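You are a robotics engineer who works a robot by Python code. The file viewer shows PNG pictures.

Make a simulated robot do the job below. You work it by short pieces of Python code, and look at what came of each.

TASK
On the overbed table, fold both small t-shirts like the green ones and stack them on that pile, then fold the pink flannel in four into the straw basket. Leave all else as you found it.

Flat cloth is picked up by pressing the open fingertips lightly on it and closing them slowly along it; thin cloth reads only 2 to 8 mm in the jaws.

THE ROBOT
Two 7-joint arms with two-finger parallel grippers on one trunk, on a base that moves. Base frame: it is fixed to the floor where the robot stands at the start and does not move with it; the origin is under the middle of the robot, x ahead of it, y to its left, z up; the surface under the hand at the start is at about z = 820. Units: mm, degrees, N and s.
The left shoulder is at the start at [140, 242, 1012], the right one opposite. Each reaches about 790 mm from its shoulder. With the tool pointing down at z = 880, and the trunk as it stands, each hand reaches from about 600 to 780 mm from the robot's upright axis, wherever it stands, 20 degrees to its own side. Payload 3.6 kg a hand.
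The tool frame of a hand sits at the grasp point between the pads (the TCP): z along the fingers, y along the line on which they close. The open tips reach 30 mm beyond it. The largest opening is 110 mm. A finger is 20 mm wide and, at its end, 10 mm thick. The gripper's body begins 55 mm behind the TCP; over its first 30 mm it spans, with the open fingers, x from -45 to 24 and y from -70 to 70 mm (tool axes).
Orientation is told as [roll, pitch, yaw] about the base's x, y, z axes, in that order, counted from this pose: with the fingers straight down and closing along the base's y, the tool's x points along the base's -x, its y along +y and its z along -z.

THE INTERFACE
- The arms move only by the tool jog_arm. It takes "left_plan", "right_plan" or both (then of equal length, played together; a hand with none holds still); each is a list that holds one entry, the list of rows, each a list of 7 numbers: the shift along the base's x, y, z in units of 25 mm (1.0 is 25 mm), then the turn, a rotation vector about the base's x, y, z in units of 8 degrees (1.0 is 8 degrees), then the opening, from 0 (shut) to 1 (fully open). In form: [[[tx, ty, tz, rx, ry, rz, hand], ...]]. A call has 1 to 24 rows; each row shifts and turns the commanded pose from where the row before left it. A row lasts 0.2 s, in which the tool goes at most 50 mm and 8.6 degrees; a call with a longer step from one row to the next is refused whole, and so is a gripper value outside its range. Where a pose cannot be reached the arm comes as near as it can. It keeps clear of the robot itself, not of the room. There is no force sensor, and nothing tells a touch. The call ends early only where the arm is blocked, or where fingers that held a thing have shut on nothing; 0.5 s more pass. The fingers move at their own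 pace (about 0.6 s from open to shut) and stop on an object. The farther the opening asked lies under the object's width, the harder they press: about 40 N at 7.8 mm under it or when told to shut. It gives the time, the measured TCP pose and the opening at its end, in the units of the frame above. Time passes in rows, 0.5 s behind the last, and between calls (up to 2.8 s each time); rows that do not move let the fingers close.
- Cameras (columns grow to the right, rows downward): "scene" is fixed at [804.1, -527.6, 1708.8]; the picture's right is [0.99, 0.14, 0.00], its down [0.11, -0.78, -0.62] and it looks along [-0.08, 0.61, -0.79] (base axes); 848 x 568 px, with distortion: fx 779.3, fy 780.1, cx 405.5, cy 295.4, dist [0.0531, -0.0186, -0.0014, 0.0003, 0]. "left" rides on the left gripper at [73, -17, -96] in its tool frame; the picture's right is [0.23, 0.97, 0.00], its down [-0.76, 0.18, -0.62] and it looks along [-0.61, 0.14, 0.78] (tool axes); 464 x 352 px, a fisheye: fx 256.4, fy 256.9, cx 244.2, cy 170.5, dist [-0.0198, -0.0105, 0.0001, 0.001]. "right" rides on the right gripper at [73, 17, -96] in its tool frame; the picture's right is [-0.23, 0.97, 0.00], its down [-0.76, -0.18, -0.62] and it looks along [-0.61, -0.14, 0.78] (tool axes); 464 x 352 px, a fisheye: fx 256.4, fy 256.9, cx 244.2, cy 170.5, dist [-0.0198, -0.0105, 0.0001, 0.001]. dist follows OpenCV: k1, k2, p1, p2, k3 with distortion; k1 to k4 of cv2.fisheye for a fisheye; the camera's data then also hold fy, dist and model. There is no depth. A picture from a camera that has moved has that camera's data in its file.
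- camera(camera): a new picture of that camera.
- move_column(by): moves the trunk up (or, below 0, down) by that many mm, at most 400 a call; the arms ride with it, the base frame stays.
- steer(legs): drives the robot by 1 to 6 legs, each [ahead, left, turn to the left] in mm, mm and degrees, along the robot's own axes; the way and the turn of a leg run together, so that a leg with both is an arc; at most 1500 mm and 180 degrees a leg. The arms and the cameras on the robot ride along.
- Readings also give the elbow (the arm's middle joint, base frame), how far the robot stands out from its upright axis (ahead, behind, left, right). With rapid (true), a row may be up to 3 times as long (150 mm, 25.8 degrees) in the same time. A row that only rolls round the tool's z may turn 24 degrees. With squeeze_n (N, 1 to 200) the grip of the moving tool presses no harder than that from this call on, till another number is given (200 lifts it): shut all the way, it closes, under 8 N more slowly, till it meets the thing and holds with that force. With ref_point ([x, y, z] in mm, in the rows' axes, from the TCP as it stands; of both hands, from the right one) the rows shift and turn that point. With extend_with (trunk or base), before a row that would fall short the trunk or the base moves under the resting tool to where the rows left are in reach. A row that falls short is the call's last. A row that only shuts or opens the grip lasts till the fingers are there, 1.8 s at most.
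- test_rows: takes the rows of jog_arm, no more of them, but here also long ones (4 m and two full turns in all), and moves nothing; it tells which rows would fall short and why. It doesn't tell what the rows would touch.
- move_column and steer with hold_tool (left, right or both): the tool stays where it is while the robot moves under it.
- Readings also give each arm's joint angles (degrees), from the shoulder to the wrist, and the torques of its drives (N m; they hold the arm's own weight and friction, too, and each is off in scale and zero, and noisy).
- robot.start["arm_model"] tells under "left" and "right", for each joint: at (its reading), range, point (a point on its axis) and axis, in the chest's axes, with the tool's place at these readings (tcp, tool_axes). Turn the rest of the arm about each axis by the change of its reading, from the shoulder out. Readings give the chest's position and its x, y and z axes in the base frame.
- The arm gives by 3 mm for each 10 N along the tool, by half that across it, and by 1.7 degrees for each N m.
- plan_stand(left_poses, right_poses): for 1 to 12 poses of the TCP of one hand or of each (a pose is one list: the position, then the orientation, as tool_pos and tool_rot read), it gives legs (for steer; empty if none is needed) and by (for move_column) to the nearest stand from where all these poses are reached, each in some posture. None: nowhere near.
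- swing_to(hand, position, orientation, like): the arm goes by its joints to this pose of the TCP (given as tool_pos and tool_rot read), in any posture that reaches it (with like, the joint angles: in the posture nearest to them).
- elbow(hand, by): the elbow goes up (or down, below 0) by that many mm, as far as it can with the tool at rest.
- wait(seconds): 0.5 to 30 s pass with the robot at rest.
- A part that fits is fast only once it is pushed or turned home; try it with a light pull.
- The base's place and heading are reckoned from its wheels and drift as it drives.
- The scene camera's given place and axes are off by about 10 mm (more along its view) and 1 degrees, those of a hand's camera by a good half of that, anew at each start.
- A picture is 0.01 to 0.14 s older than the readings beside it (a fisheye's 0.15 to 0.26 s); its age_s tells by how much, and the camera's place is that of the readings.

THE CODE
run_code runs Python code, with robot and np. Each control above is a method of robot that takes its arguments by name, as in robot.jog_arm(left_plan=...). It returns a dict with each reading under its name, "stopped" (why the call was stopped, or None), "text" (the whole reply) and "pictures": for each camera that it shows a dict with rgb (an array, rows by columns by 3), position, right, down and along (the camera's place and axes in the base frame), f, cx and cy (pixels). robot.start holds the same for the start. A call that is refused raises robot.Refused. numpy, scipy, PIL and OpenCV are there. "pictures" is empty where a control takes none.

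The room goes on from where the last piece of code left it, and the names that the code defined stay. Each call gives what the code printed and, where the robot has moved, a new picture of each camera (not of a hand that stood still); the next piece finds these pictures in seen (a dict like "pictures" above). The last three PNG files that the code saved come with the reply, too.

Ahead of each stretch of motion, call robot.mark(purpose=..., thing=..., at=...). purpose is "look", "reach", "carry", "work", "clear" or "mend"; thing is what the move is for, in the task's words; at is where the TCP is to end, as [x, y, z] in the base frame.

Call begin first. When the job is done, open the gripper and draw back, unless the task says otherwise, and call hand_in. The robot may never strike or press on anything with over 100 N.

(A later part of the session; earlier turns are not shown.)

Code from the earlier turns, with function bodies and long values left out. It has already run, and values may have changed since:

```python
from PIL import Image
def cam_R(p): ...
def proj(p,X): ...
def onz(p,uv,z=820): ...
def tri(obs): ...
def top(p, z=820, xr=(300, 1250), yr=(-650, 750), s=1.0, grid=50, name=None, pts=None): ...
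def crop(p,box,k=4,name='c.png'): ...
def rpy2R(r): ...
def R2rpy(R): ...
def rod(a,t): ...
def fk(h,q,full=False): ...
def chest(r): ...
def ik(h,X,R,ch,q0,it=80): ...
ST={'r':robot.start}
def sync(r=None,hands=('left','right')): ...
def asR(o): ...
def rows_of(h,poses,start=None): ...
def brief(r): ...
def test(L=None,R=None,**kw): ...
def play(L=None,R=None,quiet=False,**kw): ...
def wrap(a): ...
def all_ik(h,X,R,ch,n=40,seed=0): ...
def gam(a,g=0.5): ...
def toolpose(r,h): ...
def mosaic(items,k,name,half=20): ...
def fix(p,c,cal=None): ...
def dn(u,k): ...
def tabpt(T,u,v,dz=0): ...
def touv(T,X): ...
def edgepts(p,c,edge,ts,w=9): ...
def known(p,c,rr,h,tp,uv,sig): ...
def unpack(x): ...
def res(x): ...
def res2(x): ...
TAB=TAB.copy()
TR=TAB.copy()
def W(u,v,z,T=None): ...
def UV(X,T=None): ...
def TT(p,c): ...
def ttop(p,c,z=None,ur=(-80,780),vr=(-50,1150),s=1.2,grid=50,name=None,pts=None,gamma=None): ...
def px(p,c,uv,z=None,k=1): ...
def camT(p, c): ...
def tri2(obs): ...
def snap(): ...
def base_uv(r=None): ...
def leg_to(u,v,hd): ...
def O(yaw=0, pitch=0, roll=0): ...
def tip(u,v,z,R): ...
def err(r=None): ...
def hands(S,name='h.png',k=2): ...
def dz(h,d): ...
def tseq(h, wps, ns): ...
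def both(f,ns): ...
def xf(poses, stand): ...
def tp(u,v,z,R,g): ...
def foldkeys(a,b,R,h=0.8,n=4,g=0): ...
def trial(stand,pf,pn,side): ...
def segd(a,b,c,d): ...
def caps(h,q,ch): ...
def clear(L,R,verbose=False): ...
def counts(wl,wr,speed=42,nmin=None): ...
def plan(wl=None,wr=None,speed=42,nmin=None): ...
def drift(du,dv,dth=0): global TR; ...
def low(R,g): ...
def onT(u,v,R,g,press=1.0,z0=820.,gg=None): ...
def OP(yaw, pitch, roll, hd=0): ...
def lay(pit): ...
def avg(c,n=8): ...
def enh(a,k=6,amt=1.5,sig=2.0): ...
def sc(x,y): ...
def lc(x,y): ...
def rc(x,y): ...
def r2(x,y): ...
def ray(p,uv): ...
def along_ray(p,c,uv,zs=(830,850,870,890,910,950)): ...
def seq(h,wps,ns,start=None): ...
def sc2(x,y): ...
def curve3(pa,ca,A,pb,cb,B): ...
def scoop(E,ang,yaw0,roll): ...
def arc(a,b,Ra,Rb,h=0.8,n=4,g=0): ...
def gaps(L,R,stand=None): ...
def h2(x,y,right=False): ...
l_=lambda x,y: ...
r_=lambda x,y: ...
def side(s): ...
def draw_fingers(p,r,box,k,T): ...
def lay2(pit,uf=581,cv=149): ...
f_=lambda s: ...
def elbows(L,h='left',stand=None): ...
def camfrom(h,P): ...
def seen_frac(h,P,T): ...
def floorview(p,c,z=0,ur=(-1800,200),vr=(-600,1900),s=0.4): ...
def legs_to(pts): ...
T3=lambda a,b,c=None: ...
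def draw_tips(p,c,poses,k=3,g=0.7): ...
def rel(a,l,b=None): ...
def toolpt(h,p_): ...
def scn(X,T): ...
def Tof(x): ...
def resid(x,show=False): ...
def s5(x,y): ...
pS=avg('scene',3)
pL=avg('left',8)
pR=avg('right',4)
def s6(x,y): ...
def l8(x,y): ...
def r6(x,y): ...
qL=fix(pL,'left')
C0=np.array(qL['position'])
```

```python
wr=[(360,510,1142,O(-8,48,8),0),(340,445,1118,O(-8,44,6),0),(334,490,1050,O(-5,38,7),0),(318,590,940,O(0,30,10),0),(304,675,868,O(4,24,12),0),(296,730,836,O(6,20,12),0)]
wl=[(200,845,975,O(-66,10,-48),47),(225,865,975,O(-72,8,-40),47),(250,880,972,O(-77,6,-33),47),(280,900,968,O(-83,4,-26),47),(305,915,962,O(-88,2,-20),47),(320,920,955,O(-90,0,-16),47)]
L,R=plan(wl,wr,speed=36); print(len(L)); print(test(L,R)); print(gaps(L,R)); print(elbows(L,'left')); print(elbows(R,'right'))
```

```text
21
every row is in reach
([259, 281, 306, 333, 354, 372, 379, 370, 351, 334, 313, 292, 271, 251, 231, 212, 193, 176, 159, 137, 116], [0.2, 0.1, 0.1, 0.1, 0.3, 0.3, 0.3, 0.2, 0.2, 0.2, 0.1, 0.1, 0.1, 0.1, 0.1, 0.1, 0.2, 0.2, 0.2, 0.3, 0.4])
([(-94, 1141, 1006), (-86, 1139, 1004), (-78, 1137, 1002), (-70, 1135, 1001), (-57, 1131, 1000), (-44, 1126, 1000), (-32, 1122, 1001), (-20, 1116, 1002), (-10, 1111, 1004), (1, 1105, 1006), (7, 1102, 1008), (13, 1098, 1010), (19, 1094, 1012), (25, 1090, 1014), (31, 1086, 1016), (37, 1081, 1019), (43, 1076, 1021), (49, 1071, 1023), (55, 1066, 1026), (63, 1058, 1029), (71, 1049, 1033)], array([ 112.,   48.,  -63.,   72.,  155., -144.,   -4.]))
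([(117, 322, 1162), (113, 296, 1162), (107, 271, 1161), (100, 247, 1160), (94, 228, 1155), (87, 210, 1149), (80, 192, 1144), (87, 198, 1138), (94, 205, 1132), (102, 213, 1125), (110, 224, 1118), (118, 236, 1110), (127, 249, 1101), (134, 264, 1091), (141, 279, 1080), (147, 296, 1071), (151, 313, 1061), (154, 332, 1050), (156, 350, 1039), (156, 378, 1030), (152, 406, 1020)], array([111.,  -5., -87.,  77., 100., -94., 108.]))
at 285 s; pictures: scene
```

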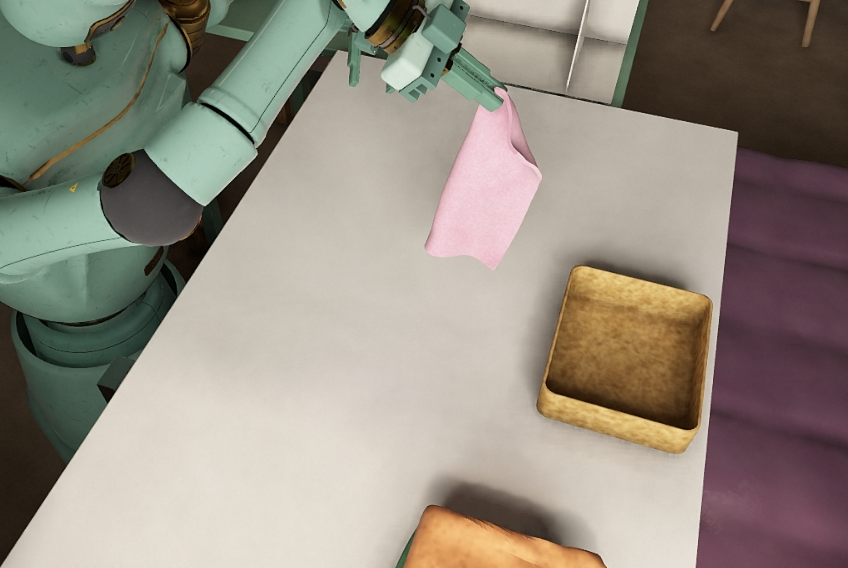

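```python
wl=[(195,825,978,O(-66,12,-46),47),(220,825,980,O(-72,12,-38),47),(245,830,980,O(-77,12,-31),47),(275,850,976,O(-83,11,-24),47),(300,870,968,O(-88,10,-18),47),(318,892,958,O(-90,8,-14),47)]
L,R=plan(wl,wr,speed=36); t_=test(L,R); print(t_); g_=gaps(L,R); print(g_[0]); e_=elbows(L,'left')[0]; d_=[int(np.hypot(max(0,90-a),max(0,1130-b))) for a,b,c in e_]; print(d_)
if t_.startswith('every') and min(g_[0])>50 and min(d_)>100:
    robot.mark(purpose='carry',thing='pink flannel',at=[float(x) for x in R[-1][0]])
    r=play(L,R); err(); S=snap(); hands(S,'h.png'); ttop(S['scene'],'scene',z=823,ur=(100,560),vr=(350,900),s=2,name='t.png')
```

```text
every row is in reach
[255, 273, 293, 313, 326, 339, 348, 326, 304, 282, 261, 241, 222, 200, 180, 162, 145, 129, 114, 101, 89]
[182, 172, 163, 154, 138, 124, 110, 100, 92, 84, 81, 78, 76, 74, 73, 72, 71, 72, 72, 74, 76]
at 285 s; pictures: scene
```

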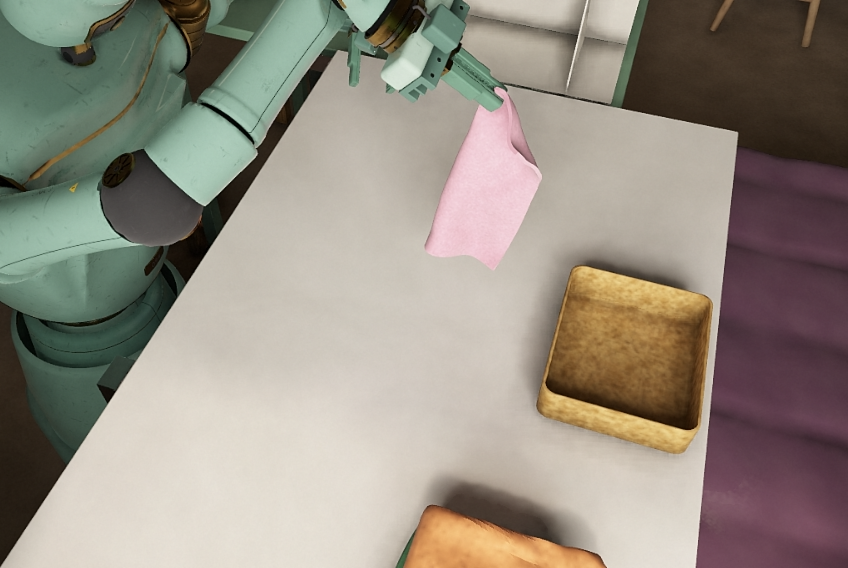

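```python
wr=[(360,480,1142,O(-8,48,8),0),(340,400,1118,O(-8,44,6),0),(334,445,1050,O(-5,38,7),0),(318,545,940,O(0,30,10),0),(304,630,868,O(4,24,12),0),(296,685,836,O(6,20,12),0)]
for wl in ([(190,790,978,O(-64,8,-44),47),(215,770,982,O(-70,4,-32),47),(240,770,985,O(-76,2,-24),47),(275,790,982,O(-82,2,-18),47),(305,810,974,O(-87,2,-15),47),(330,825,960,O(-90,2,-14),47)],
           [(180,790,978,O(-62,10,-50),47),(200,770,982,O(-64,8,-44),47),(215,770,985,O(-66,6,-38),47),(240,790,982,O(-70,4,-32),47),(260,810,974,O(-72,2,-28),47),(280,825,960,O(-75,0,-25),47)]):
    L,R=plan(wl,wr,speed=36); t_=test(L,R); print(len(L),t_); g_=gaps(L,R); print(g_[0]); e_=elbows(L,'left')[0]; d_=[int(np.hypot(max(0,90-a),max(0,1130-b))) for a,b,c in e_]; print(d_, e_[-1])
print(px(pS,'scene',[(394,60),(420,5),(436,66),(612,104)],z=805))
```

```text
22 every row is in reach
[251, 264, 278, 291, 305, 313, 321, 326, 301, 276, 253, 233, 213, 195, 179, 164, 146, 129, 114, 100, 87, 76]
[176, 161, 146, 131, 117, 94, 79, 71, 72, 76, 82, 84, 88, 90, 94, 98, 100, 103, 106, 110, 114, 120] (102, 1010, 1036)
22 every row is in reach
[252, 265, 280, 295, 312, 324, 337, 349, 325, 301, 277, 254, 231, 209, 187, 166, 147, 129, 111, 95, 75, 58]
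[183, 175, 166, 157, 148, 129, 111, 97, 89, 82, 77, 75, 73, 73, 72, 72, 71, 72, 71, 72, 74, 76] (63, 1058, 1024)
[[ 111.3 1121.3]
 [ 103.  1314.7]
 [ 192.8 1129.4]
 [ 528.  1122.8]]
at 285 s; pictures: scene
```

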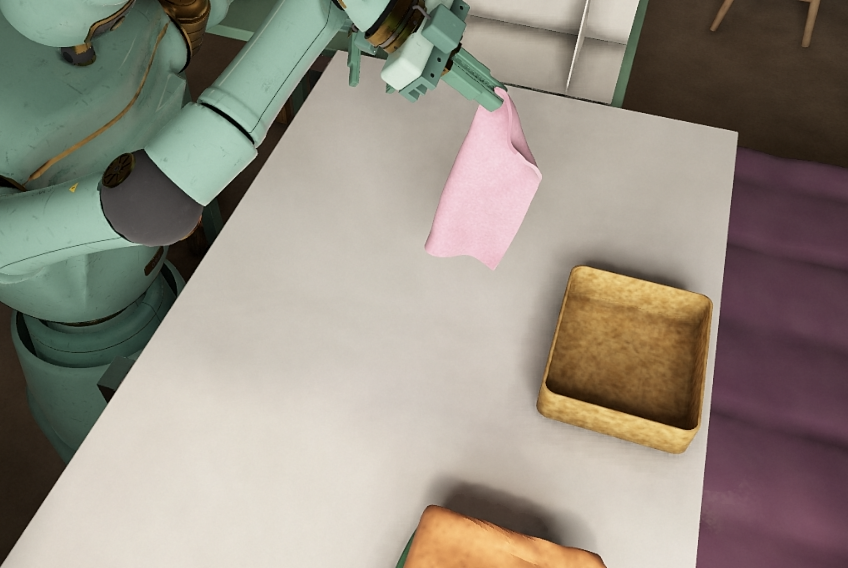

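```python
robot.mark(purpose='carry',thing='pink flannel',at=[float(x) for x in W(296,655,866)])
r=robot.steer(legs=legs_to([(-295,510,0)])); ST['r']=r; sync(); print(base_uv())
wr=[(362,430,1142,O(-8,48,8),0),(340,370,1118,O(-8,44,6),0),(334,415,1050,O(-5,38,7),0),(318,515,940,O(0,30,10),0),(304,600,868,O(4,24,12),0),(296,655,836,O(6,20,12),0)]
wl=[(195,745,978,O(-64,8,-44),47),(218,745,982,O(-70,4,-34),47),(240,750,985,O(-76,2,-26),47),(275,768,982,O(-82,2,-20),47),(305,785,974,O(-87,2,-16),47),(330,798,960,O(-90,2,-14),47)]
L,R=plan(wl,wr,speed=36); t_=test(L,R); print(len(L),t_); g_=gaps(L,R); print(g_[0]); e_=elbows(L,'left')[0]; d_=[int(np.hypot(max(0,100-a),max(0,1120-b))) for a,b,c in e_]; print(d_)
if t_.startswith('every') and min(g_[0])>50 and min(d_)>100:
    r=play(L,R); err(); S=snap(); hands(S,'h.png'); ttop(S['scene'],'scene',z=823,ur=(100,560),vr=(280,830),s=2,name='t.png')
```

```text
[-297.07  511.93   -0.24]
20 every row is in reach
[254, 273, 291, 309, 324, 334, 310, 288, 266, 246, 226, 208, 191, 172, 153, 136, 120, 105, 90, 79]
[194, 182, 171, 161, 143, 133, 132, 132, 134, 135, 137, 139, 141, 144, 147, 150, 153, 156, 162, 169]
t 291.7 stopped None base [106.8, 195.5, -11.5] trunk [-132.0, 632.0]
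  left [779.2, 360.0, 988.9] [1.9, -14.0, -101.1] w 47.1 q [112.4, 44.4, -63.2, 75.0, 149.9, -140.1, -0.9] elb [569.9, 553.0, 1037.1]
  right [705.4, 215.7, 863.5] [10.9, -20.6, -9.4] w 4.5 q [110.9, -5.9, -87.2, 76.2, 100.4, -93.9, 107.4] elb [510.0, -69.7, 1020.0]
   left cmd z 989.1 meas-cmd [ 0.77  0.2  -0.19] tq [16.83, 0.0, 5.73, 0.93, 0.24, 0.08, 0.0] w 47.1
   right cmd z 863.6 meas-cmd [ 0.08  0.45 -0.07] tq [15.02, 1.13, 7.74, 0.17, -0.27, 0.05, -0.1] w 4.5
at 292 s; pictures: scene, right, left, h.png, t.png
```

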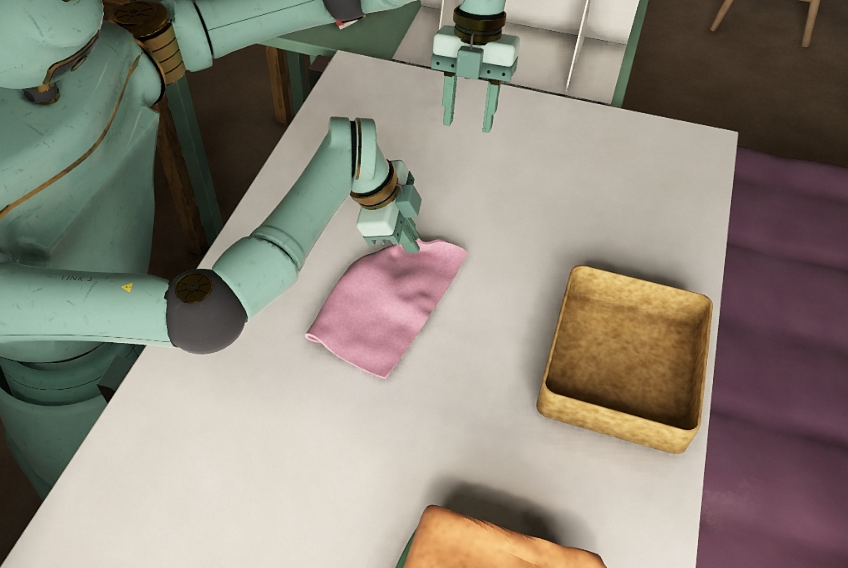

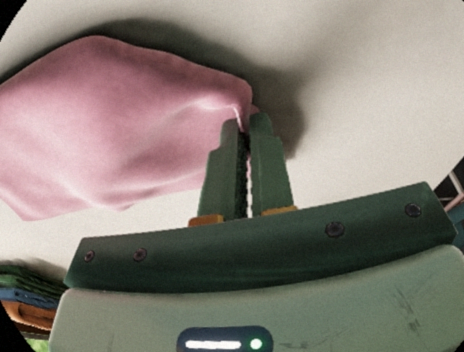

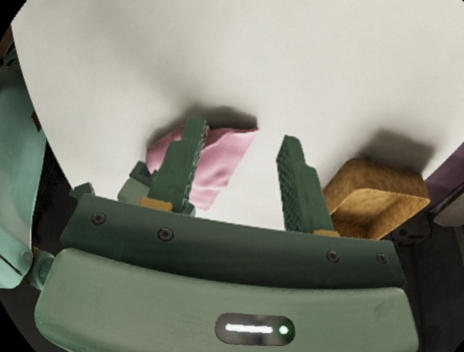

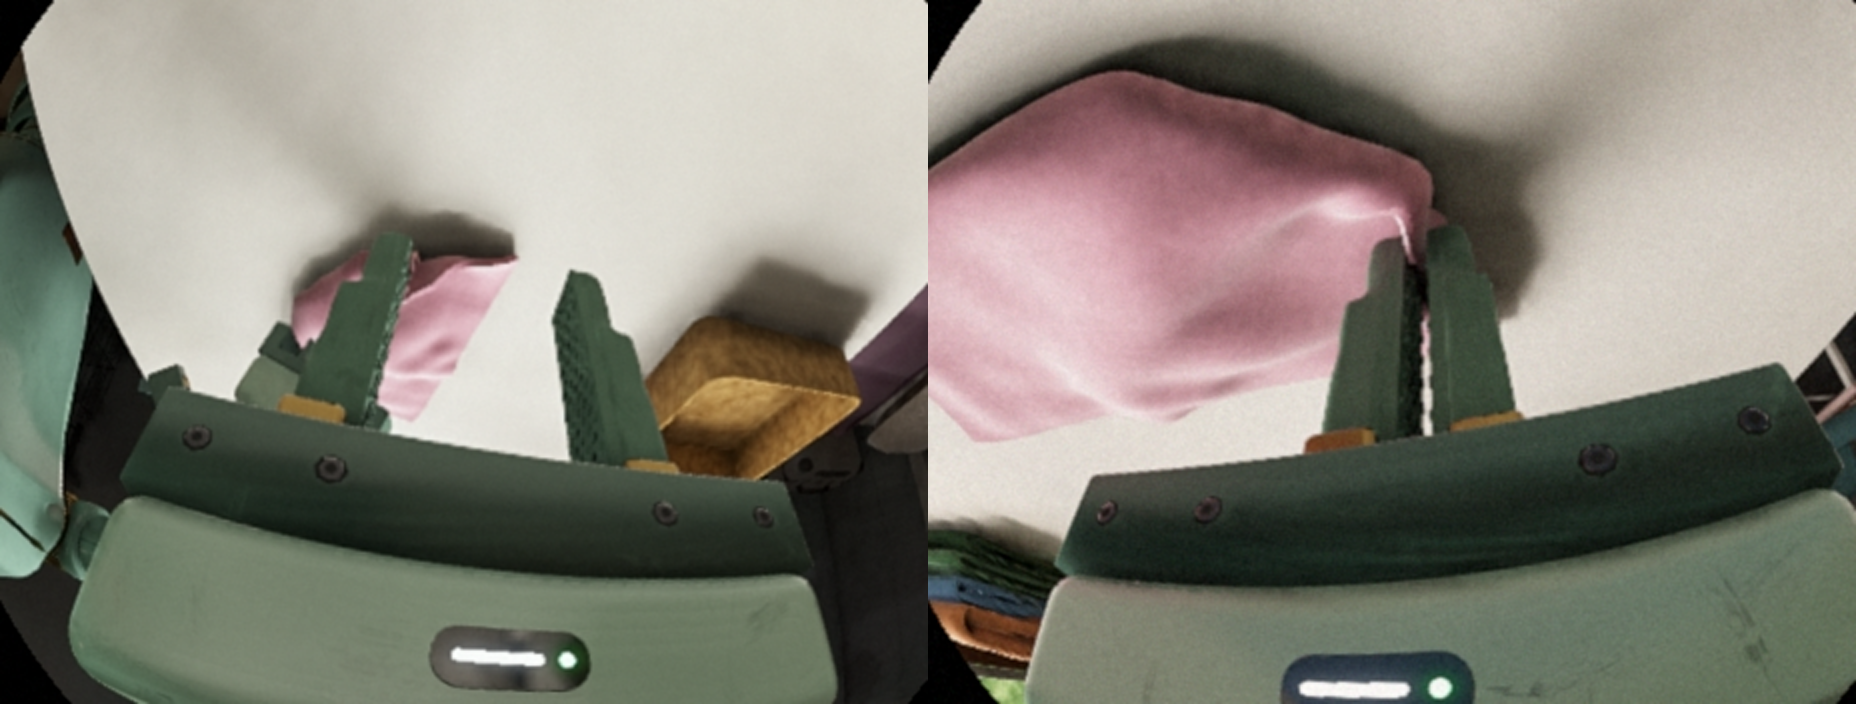

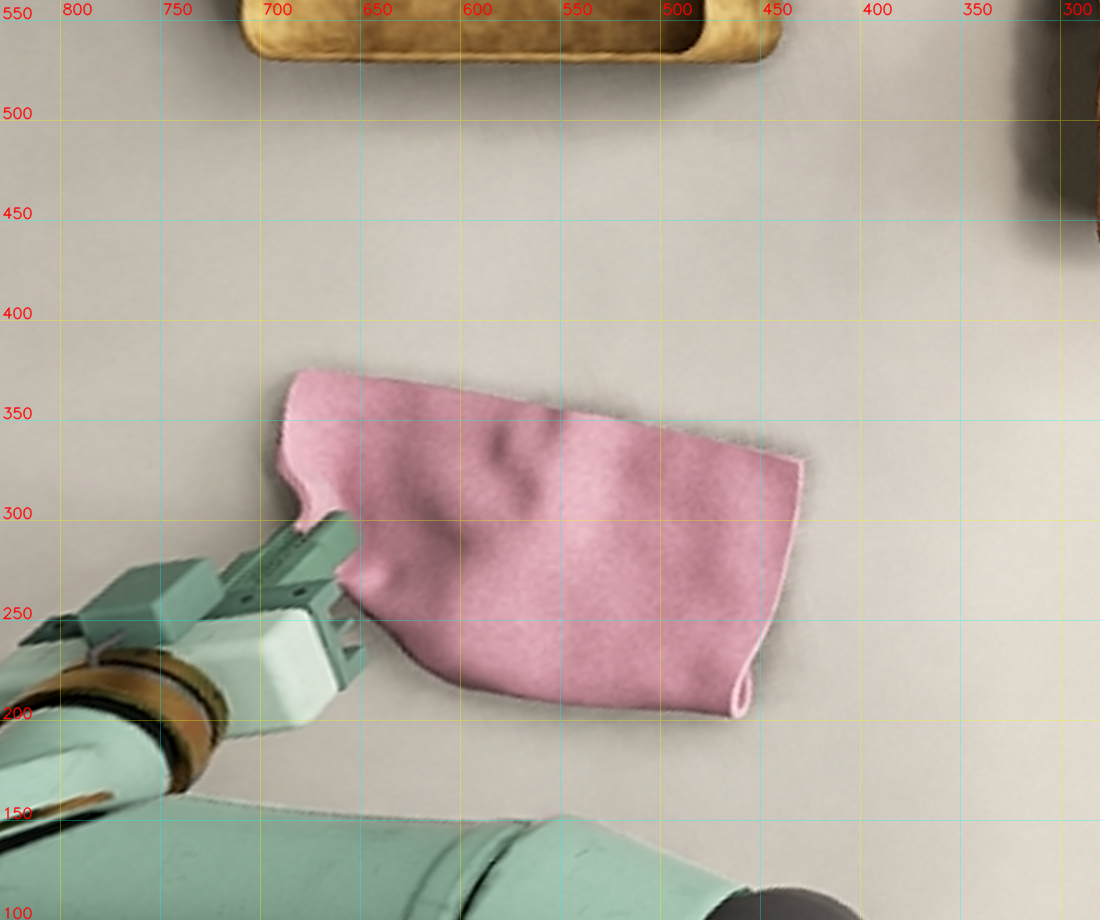

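```python
def edgepose(Cr,Cl,inset=18,depth=22,g=46):
    Cr=np.array(Cr,float); Cl=np.array(Cl,float); t=(Cl-Cr)/np.linalg.norm(Cl-Cr); n=np.array([t[1],-t[0]]); ang=np.degrees(np.arctan2(n[1],n[0]))
    a=Cl-t*inset-n*depth; b=Cr+t*inset-n*depth
    return a,b,n,t,ang
a,b,n,t,ang=edgepose((329,428),(375,680)); print(a,b,ang)
RL=OP(-90,0,-3,ang); RR=OP(90,0,3,ang)
cl=a+n*23; cr=b+n*23
wr=[(296,657,838,O(6,20,12),26),(294,650,880,O(12,18,10),36),(308,560,895,O(45,9,7),46),(*cr,866,RR,46)]
wl=[(335,790,956,O(-91,2,-13),47),(342,775,945,O(-93,2,-12),47),(356,725,910,O(-96,1,-8),46),(*cl,866,RL,46)]
L,R=plan(wl,wr,speed=34,nmin=[3,2,4,5]); t_=test(L,R); print(len(L),t_); g_=gaps(L,R); print(g_)
if t_.startswith('every') and min(g_[0])>40:
    robot.mark(purpose='clear',thing='pink flannel',at=[float(x) for x in R[4][0]])
    r=play(L[:5],R[:5],quiet=True)
    robot.mark(purpose='reach',thing='pink flannel',at=[float(x) for x in W(*cr,850)])
    r=play(L[5:],R[5:]); S=snap(); hands(S,'h.png'); ttop(S['scene'],'scene',z=823,ur=(100,560),vr=(280,830),s=2,name='t.png')
```

```text
[350.13 666.24] [310.59 449.66] -10.344857481475204
15 every row is in reach
([77, 75, 73, 72, 55, 58, 63, 68, 75, 82, 94, 106, 118, 122, 125], [0.0, 0.0, 0.0, 0.1, 0.1, 0.2, 0.2, 0.2, 0.2, 0.2, 0.3, 0.4, 0.4, 0.4, 0.5])
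t 295.6 stopped None base [106.8, 195.5, -11.5] trunk [-132.0, 632.0]
  left [794.8, 212.1, 895.6] [-0.1, -3.0, -111.5] w 47.1 q [105.3, 19.7, -66.2, 63.7, 129.1, -135.3, -7.7] elb [607.0, 423.1, 1000.0]
  right [711.1, 5.4, 896.1] [0.2, -2.9, 68.5] w 44.5 q [107.9, 14.5, -73.1, 72.3, 130.6, -128.5, 22.9] elb [488.9, -179.8, 1011.1]
at 296 s; pictures: scene, right, left, h.png, t.png
```

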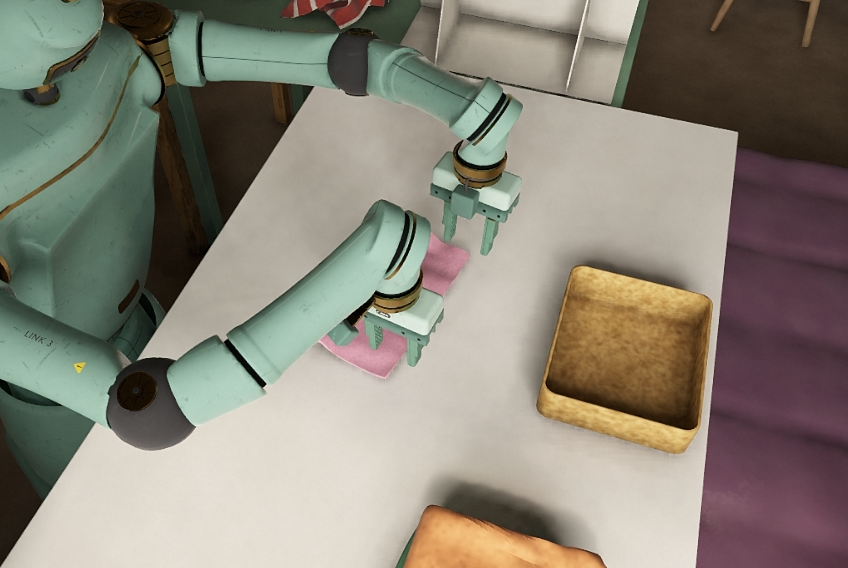

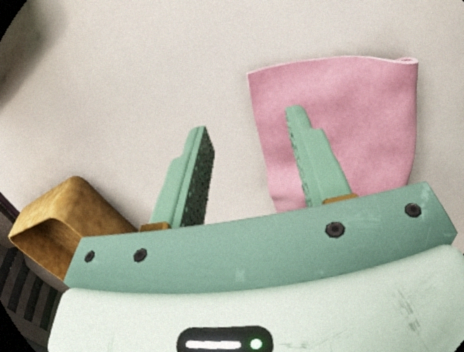

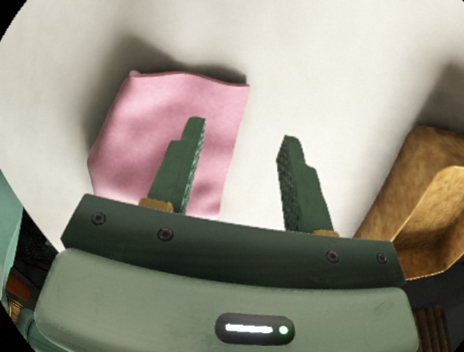

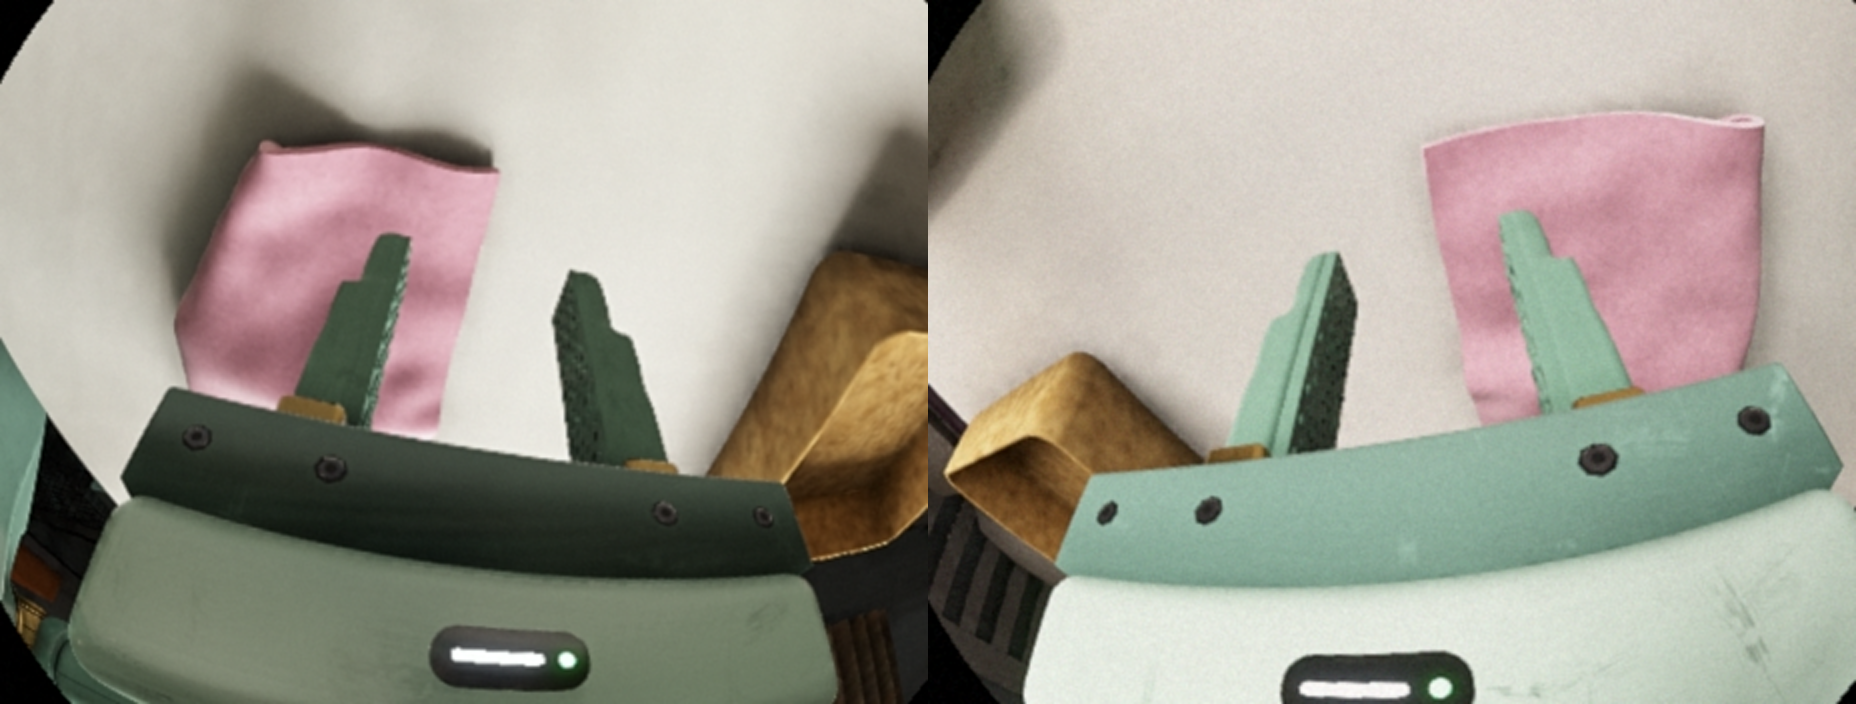

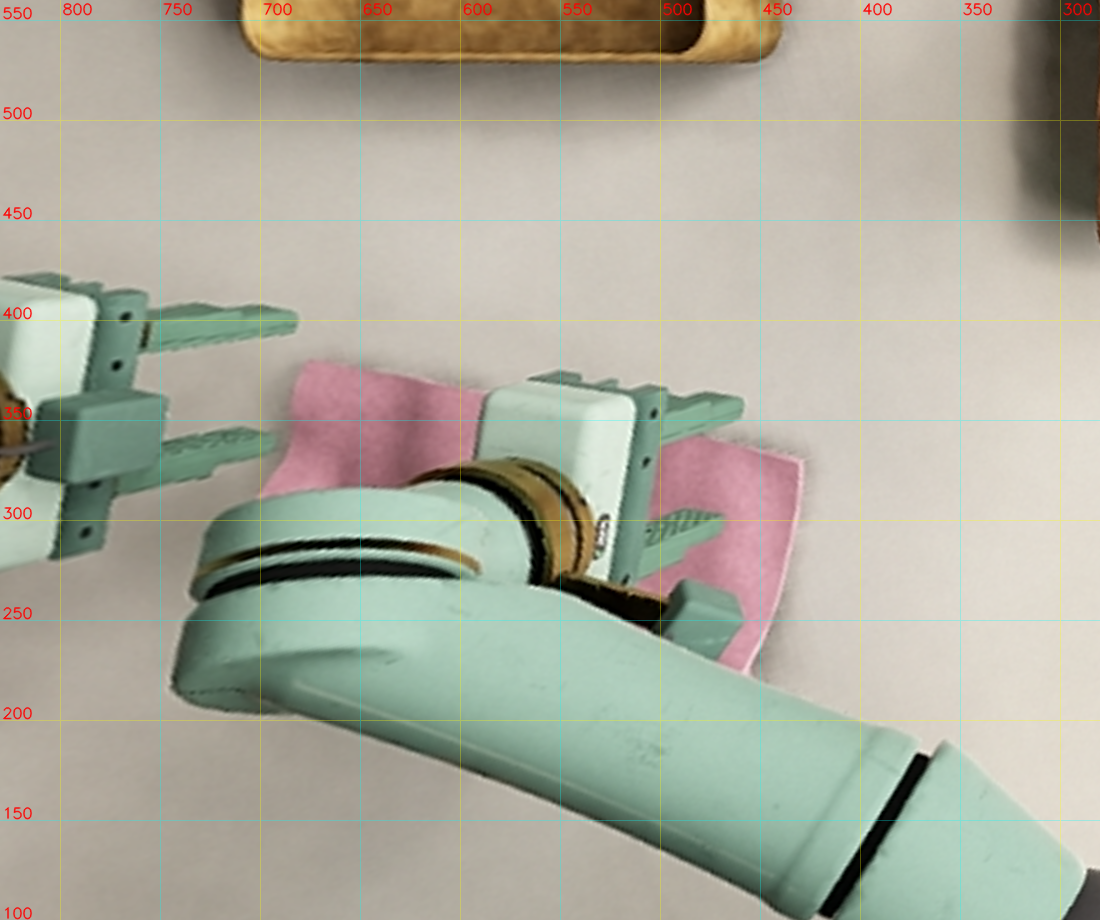

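```python
print('A2',px(S['left'],'left',[h2(499,171,False),h2(440,425,False)],823),'C',px(S['right'],'right',[h2(1424,148,True),h2(1478,420,True)],823))
print('scene',px(S['scene'],'scene',[(468.5,252),(385.5,378)],823))
Image.fromarray(np.hstack([draw_tips(S['left'],'left',[tp(*cl,822,RL,46)],2),draw_tips(S['right'],'right',[tp(*cr,822,RR,46)],2)])).save('h.png')
Image.fromarray(draw_fingers(S['scene'],ST['r'],(330,190,520,390),5,TR)).save('s.png')
```

```text
A2 [[377.2 679.8]
 [353.3 538.5]] C [[324.9 429.6]
 [356.2 569.7]]
scene [[377.2 680.1]
 [330.5 429.5]]
at 296 s; pictures: h.png, s.png
```

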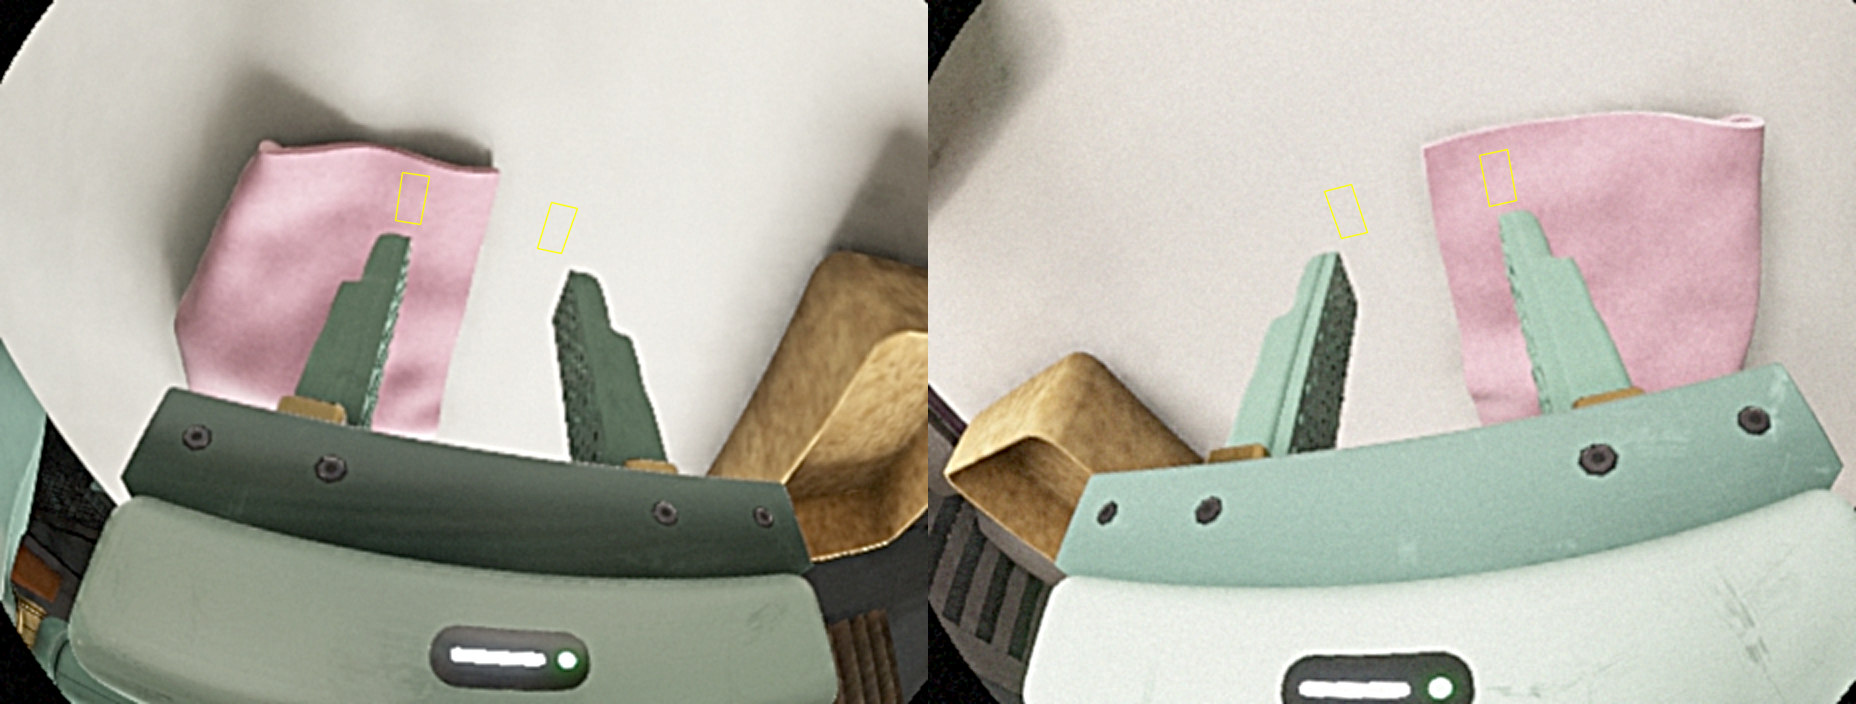

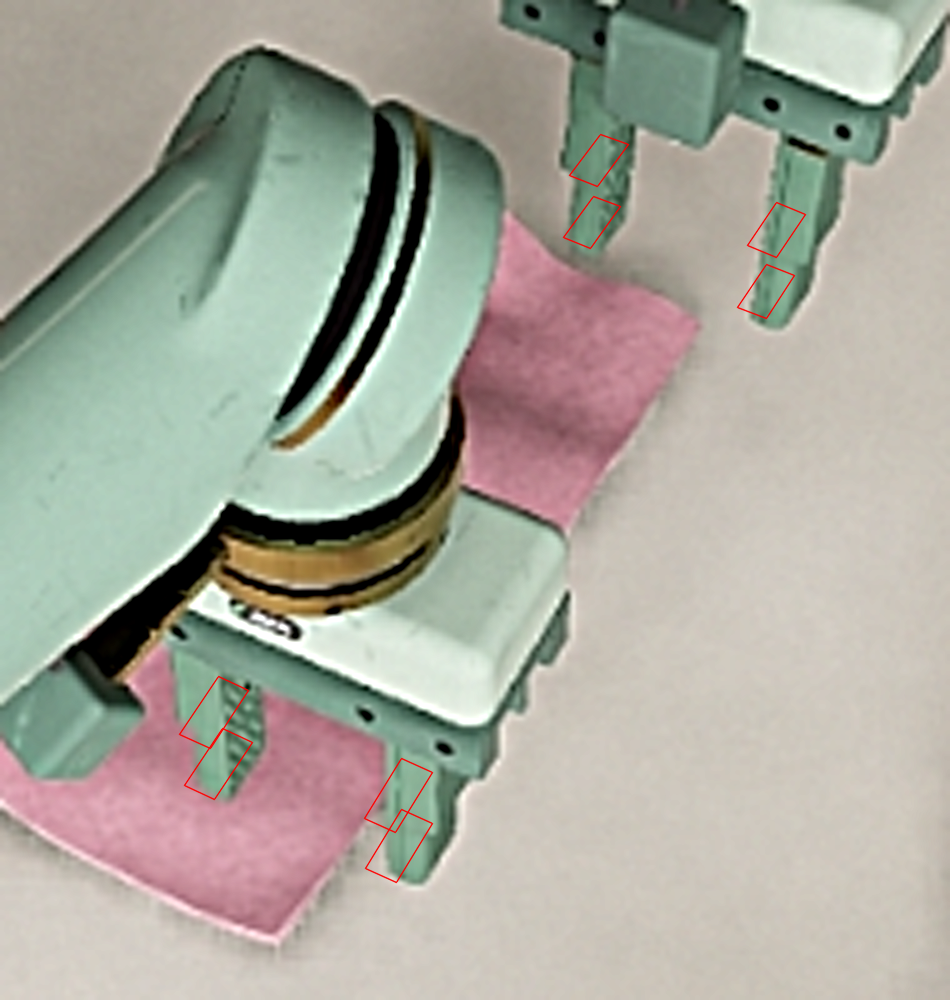

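```python
a,b,n,t,ang=edgepose((325,429.6),(377,679.8),inset=19,depth=21); print(a,b,ang)
RL=OP(-90,0,-3,ang); RR=OP(90,0,3,ang)
def pinchwp(a,n,Rm,g=46,press=1.2):
    return [(*(a+n*g/2),838,Rm,g),onT(*(a+n*g/2),Rm,g,press),onT(*(a+n*1.5),Rm,3,press,gg=0),onT(*(a+n*1.5),Rm,3,0.3,gg=0)]
wl=pinchwp(a,n,RL)+[(*(a-n*6-t*1.5),860,RL,0)]; wr=pinchwp(b,n,RR)+[(*(b-n*6+t*1.5),860,RR,0)]
L,R=plan(wl,wr,speed=30,nmin=[1,2,6,2,2]); t_=test(L,R); print(len(L),t_)
robot.mark(purpose='reach',thing='pink flannel',at=[float(x) for x in R[-3][0]])
r=play(L,R,squeeze_n=30); err(); S=snap(); hands(S,'h.png')
```

```text
[352.57 665.47] [308.31 452.48] -11.7408519307755
13 every row is in reach
t 298.7 stopped None base [106.8, 195.5, -11.5] trunk [-132.0, 632.0]
  left [769.9, 220.4, 889.7] [-0.2, -3.2, -112.9] w 2.5 q [104.3, 24.8, -68.0, 74.1, 131.9, -133.9, -4.1] elb [604.0, 449.9, 995.2]
  right [683.1, 20.6, 889.9] [0.2, -3.0, 66.9] w 2.5 q [107.5, 16.8, -74.7, 81.5, 131.5, -126.6, 30.4] elb [485.0, -192.0, 1008.0]
   left cmd z 890.0 meas-cmd [ 1.33 -0.12 -0.26] tq [18.93, 0.33, 5.98, 1.55, 0.2, -0.17, -0.03] w 2.5
   right cmd z 890.0 meas-cmd [-0.07  0.31 -0.06] tq [16.36, 1.15, 7.62, 1.0, 0.1, -0.04, 0.02] w 2.5
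at 299 s; pictures: scene, right, left, h.png
```

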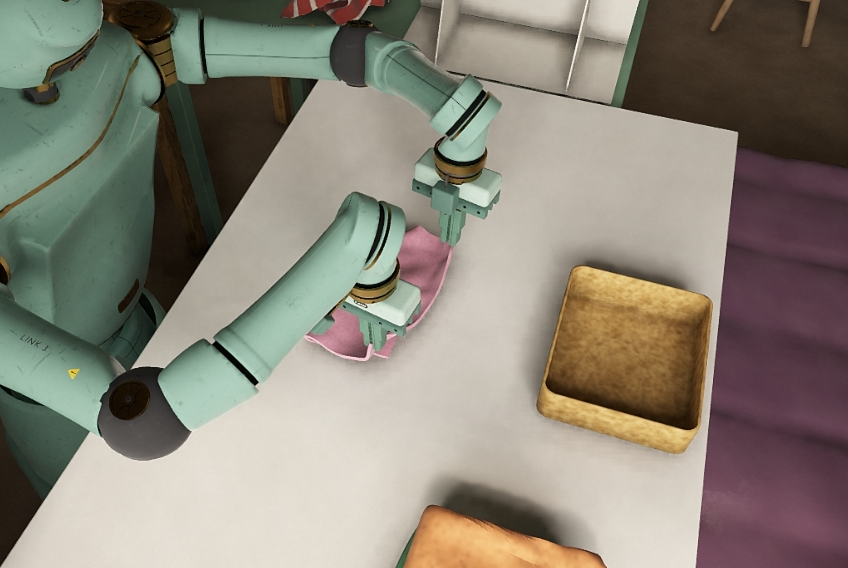

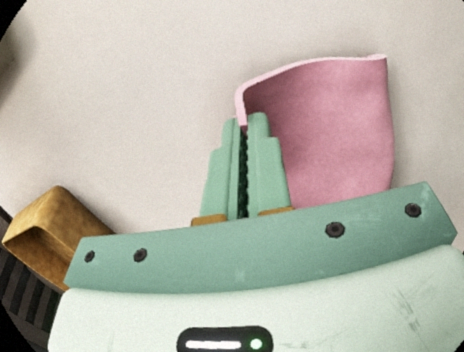

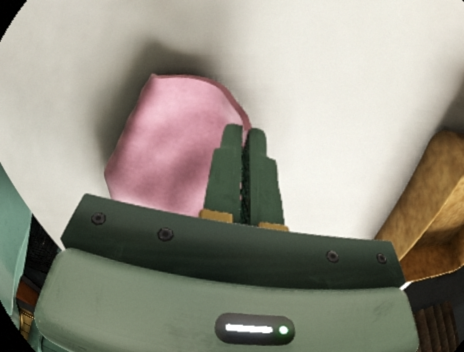

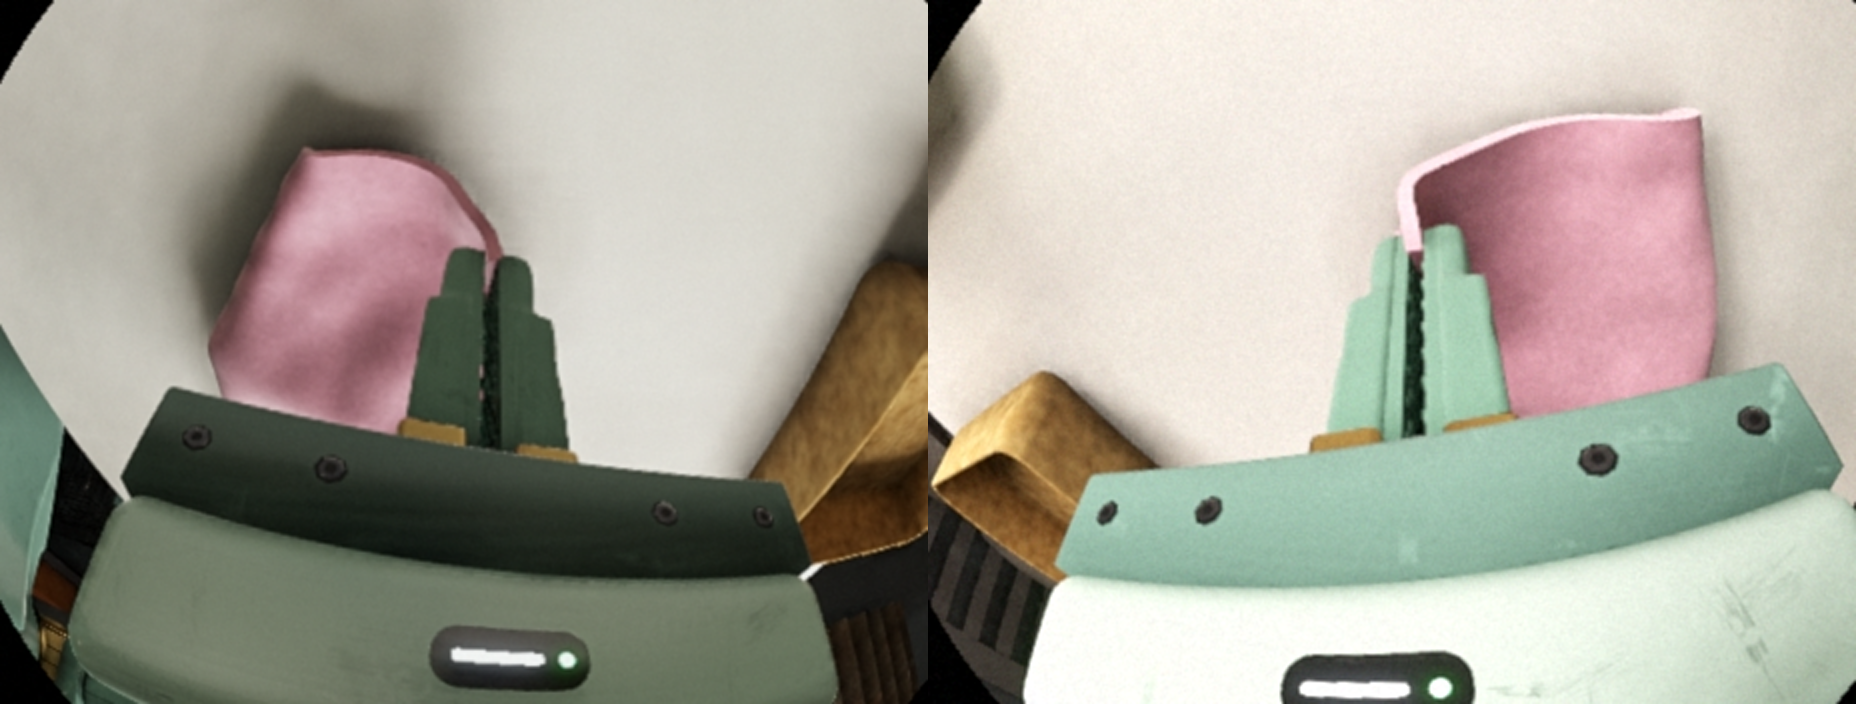

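```python
def pair(u,v,z,span,ang=0,pitch=0,roll=3,g=0):
    t=np.array([-np.sin(np.radians(ang)),np.cos(np.radians(ang))]); c=np.array([u,v],float)
    return (*(c+t*span/2),z,OP(-90,pitch,-roll,ang),g),(*(c-t*span/2),z,OP(90,pitch,roll,ang),g)
ww=[pair(290,560,940,215,-8,2),pair(262,555,1030,216,-3,6),pair(250,550,1100,217,0,10)]
L,R=plan([w[0] for w in ww],[w[1] for w in ww],speed=34); t_=test(L,R); print(len(L),t_,gaps(L,R)); print(elbows(L)[0])
robot.mark(purpose='work',thing='pink flannel',at=[float(x) for x in R[-1][0]])
if t_.startswith('every'):
    r=play(L,R); err(); S=snap(); hands(S,'h.png'); Image.fromarray(enh(S['scene']['rgb'][40:340,220:500],4,0.8)).save('s.png')
```

```text
9 every row is in reach ([120, 120, 120, 120, 121, 121, 121, 122, 123], [0.0, 0.0, 0.0, 0.0, 0.0, 0.0, 0.0, 0.3, 4.7])
[(137, 871, 1013), (132, 880, 1032), (127, 887, 1053), (120, 892, 1075), (112, 894, 1098), (103, 895, 1121), (97, 893, 1138), (82, 892, 1165), (61, 891, 1194)]
!! stopped in row 9 (left hand): the held thing left the tool; the commanded pose is now the measured one []
clock: 301.2
left_tool_pos: [669.2, 235.0, 1130.6]
left_tool_rot: [10.3, -3.4, -101.0]
left_grip_width: 0.0
left_joint angles: [151.7, 30.9, -93.9, 85.1, 163.4, -127.2, 13.5]
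left_joint torques: [12.47, 0.15, 5.56, -2.65, -0.18, -0.06, 0.02]
left_elbow: [528.9, 494.9, 1199.0]
right_tool_pos: [623.6, 19.5, 1130.6]
right_tool_rot: [-9.7, -3.0, 78.8]
right_grip_width: 2.5
right_joint angles: [141.8, 17.9, -78.5, 78.1, 163.5, -139.7, 30.2]
right_joint torques: [12.52, 1.97, 6.54, -1.79, -0.26, -0.02, -0.07]
right_elbow: [433.7, -187.1, 1178.9]
left joints allow a turn about the tool's z of: [190.0, -160.0]
right joints allow a turn about the tool's z of: [160.0, -200.0]
trunk travel left (down, up): [-131.0, 632.0]
robot x, y, heading: [106.8, 195.5, -11.5]
stands out: [580.0, 300.0, 440.0, 380.0]
chest position: [227.8, 172.7, 1021.8]
chest axes: [[0.9221, -0.1899, -0.337], [0.2018, 0.9794, 0.0001], [0.3301, -0.068, 0.9415]]
stopped in row 9 (left hand): the held thing left the tool; the commanded pose is now the measured one
   left cmd z 1130.6 meas-cmd [0. 0. 0.] tq [12.47, 0.15, 5.56, -2.65, -0.18, -0.06, 0.02] w 0.0
   right cmd z 1130.6 meas-cmd [0. 0. 0.] tq [12.52, 1.97, 6.54, -1.79, -0.26, -0.02, -0.07] w 2.5
at 301 s; pictures: scene, right, left, h.png, s.png
```

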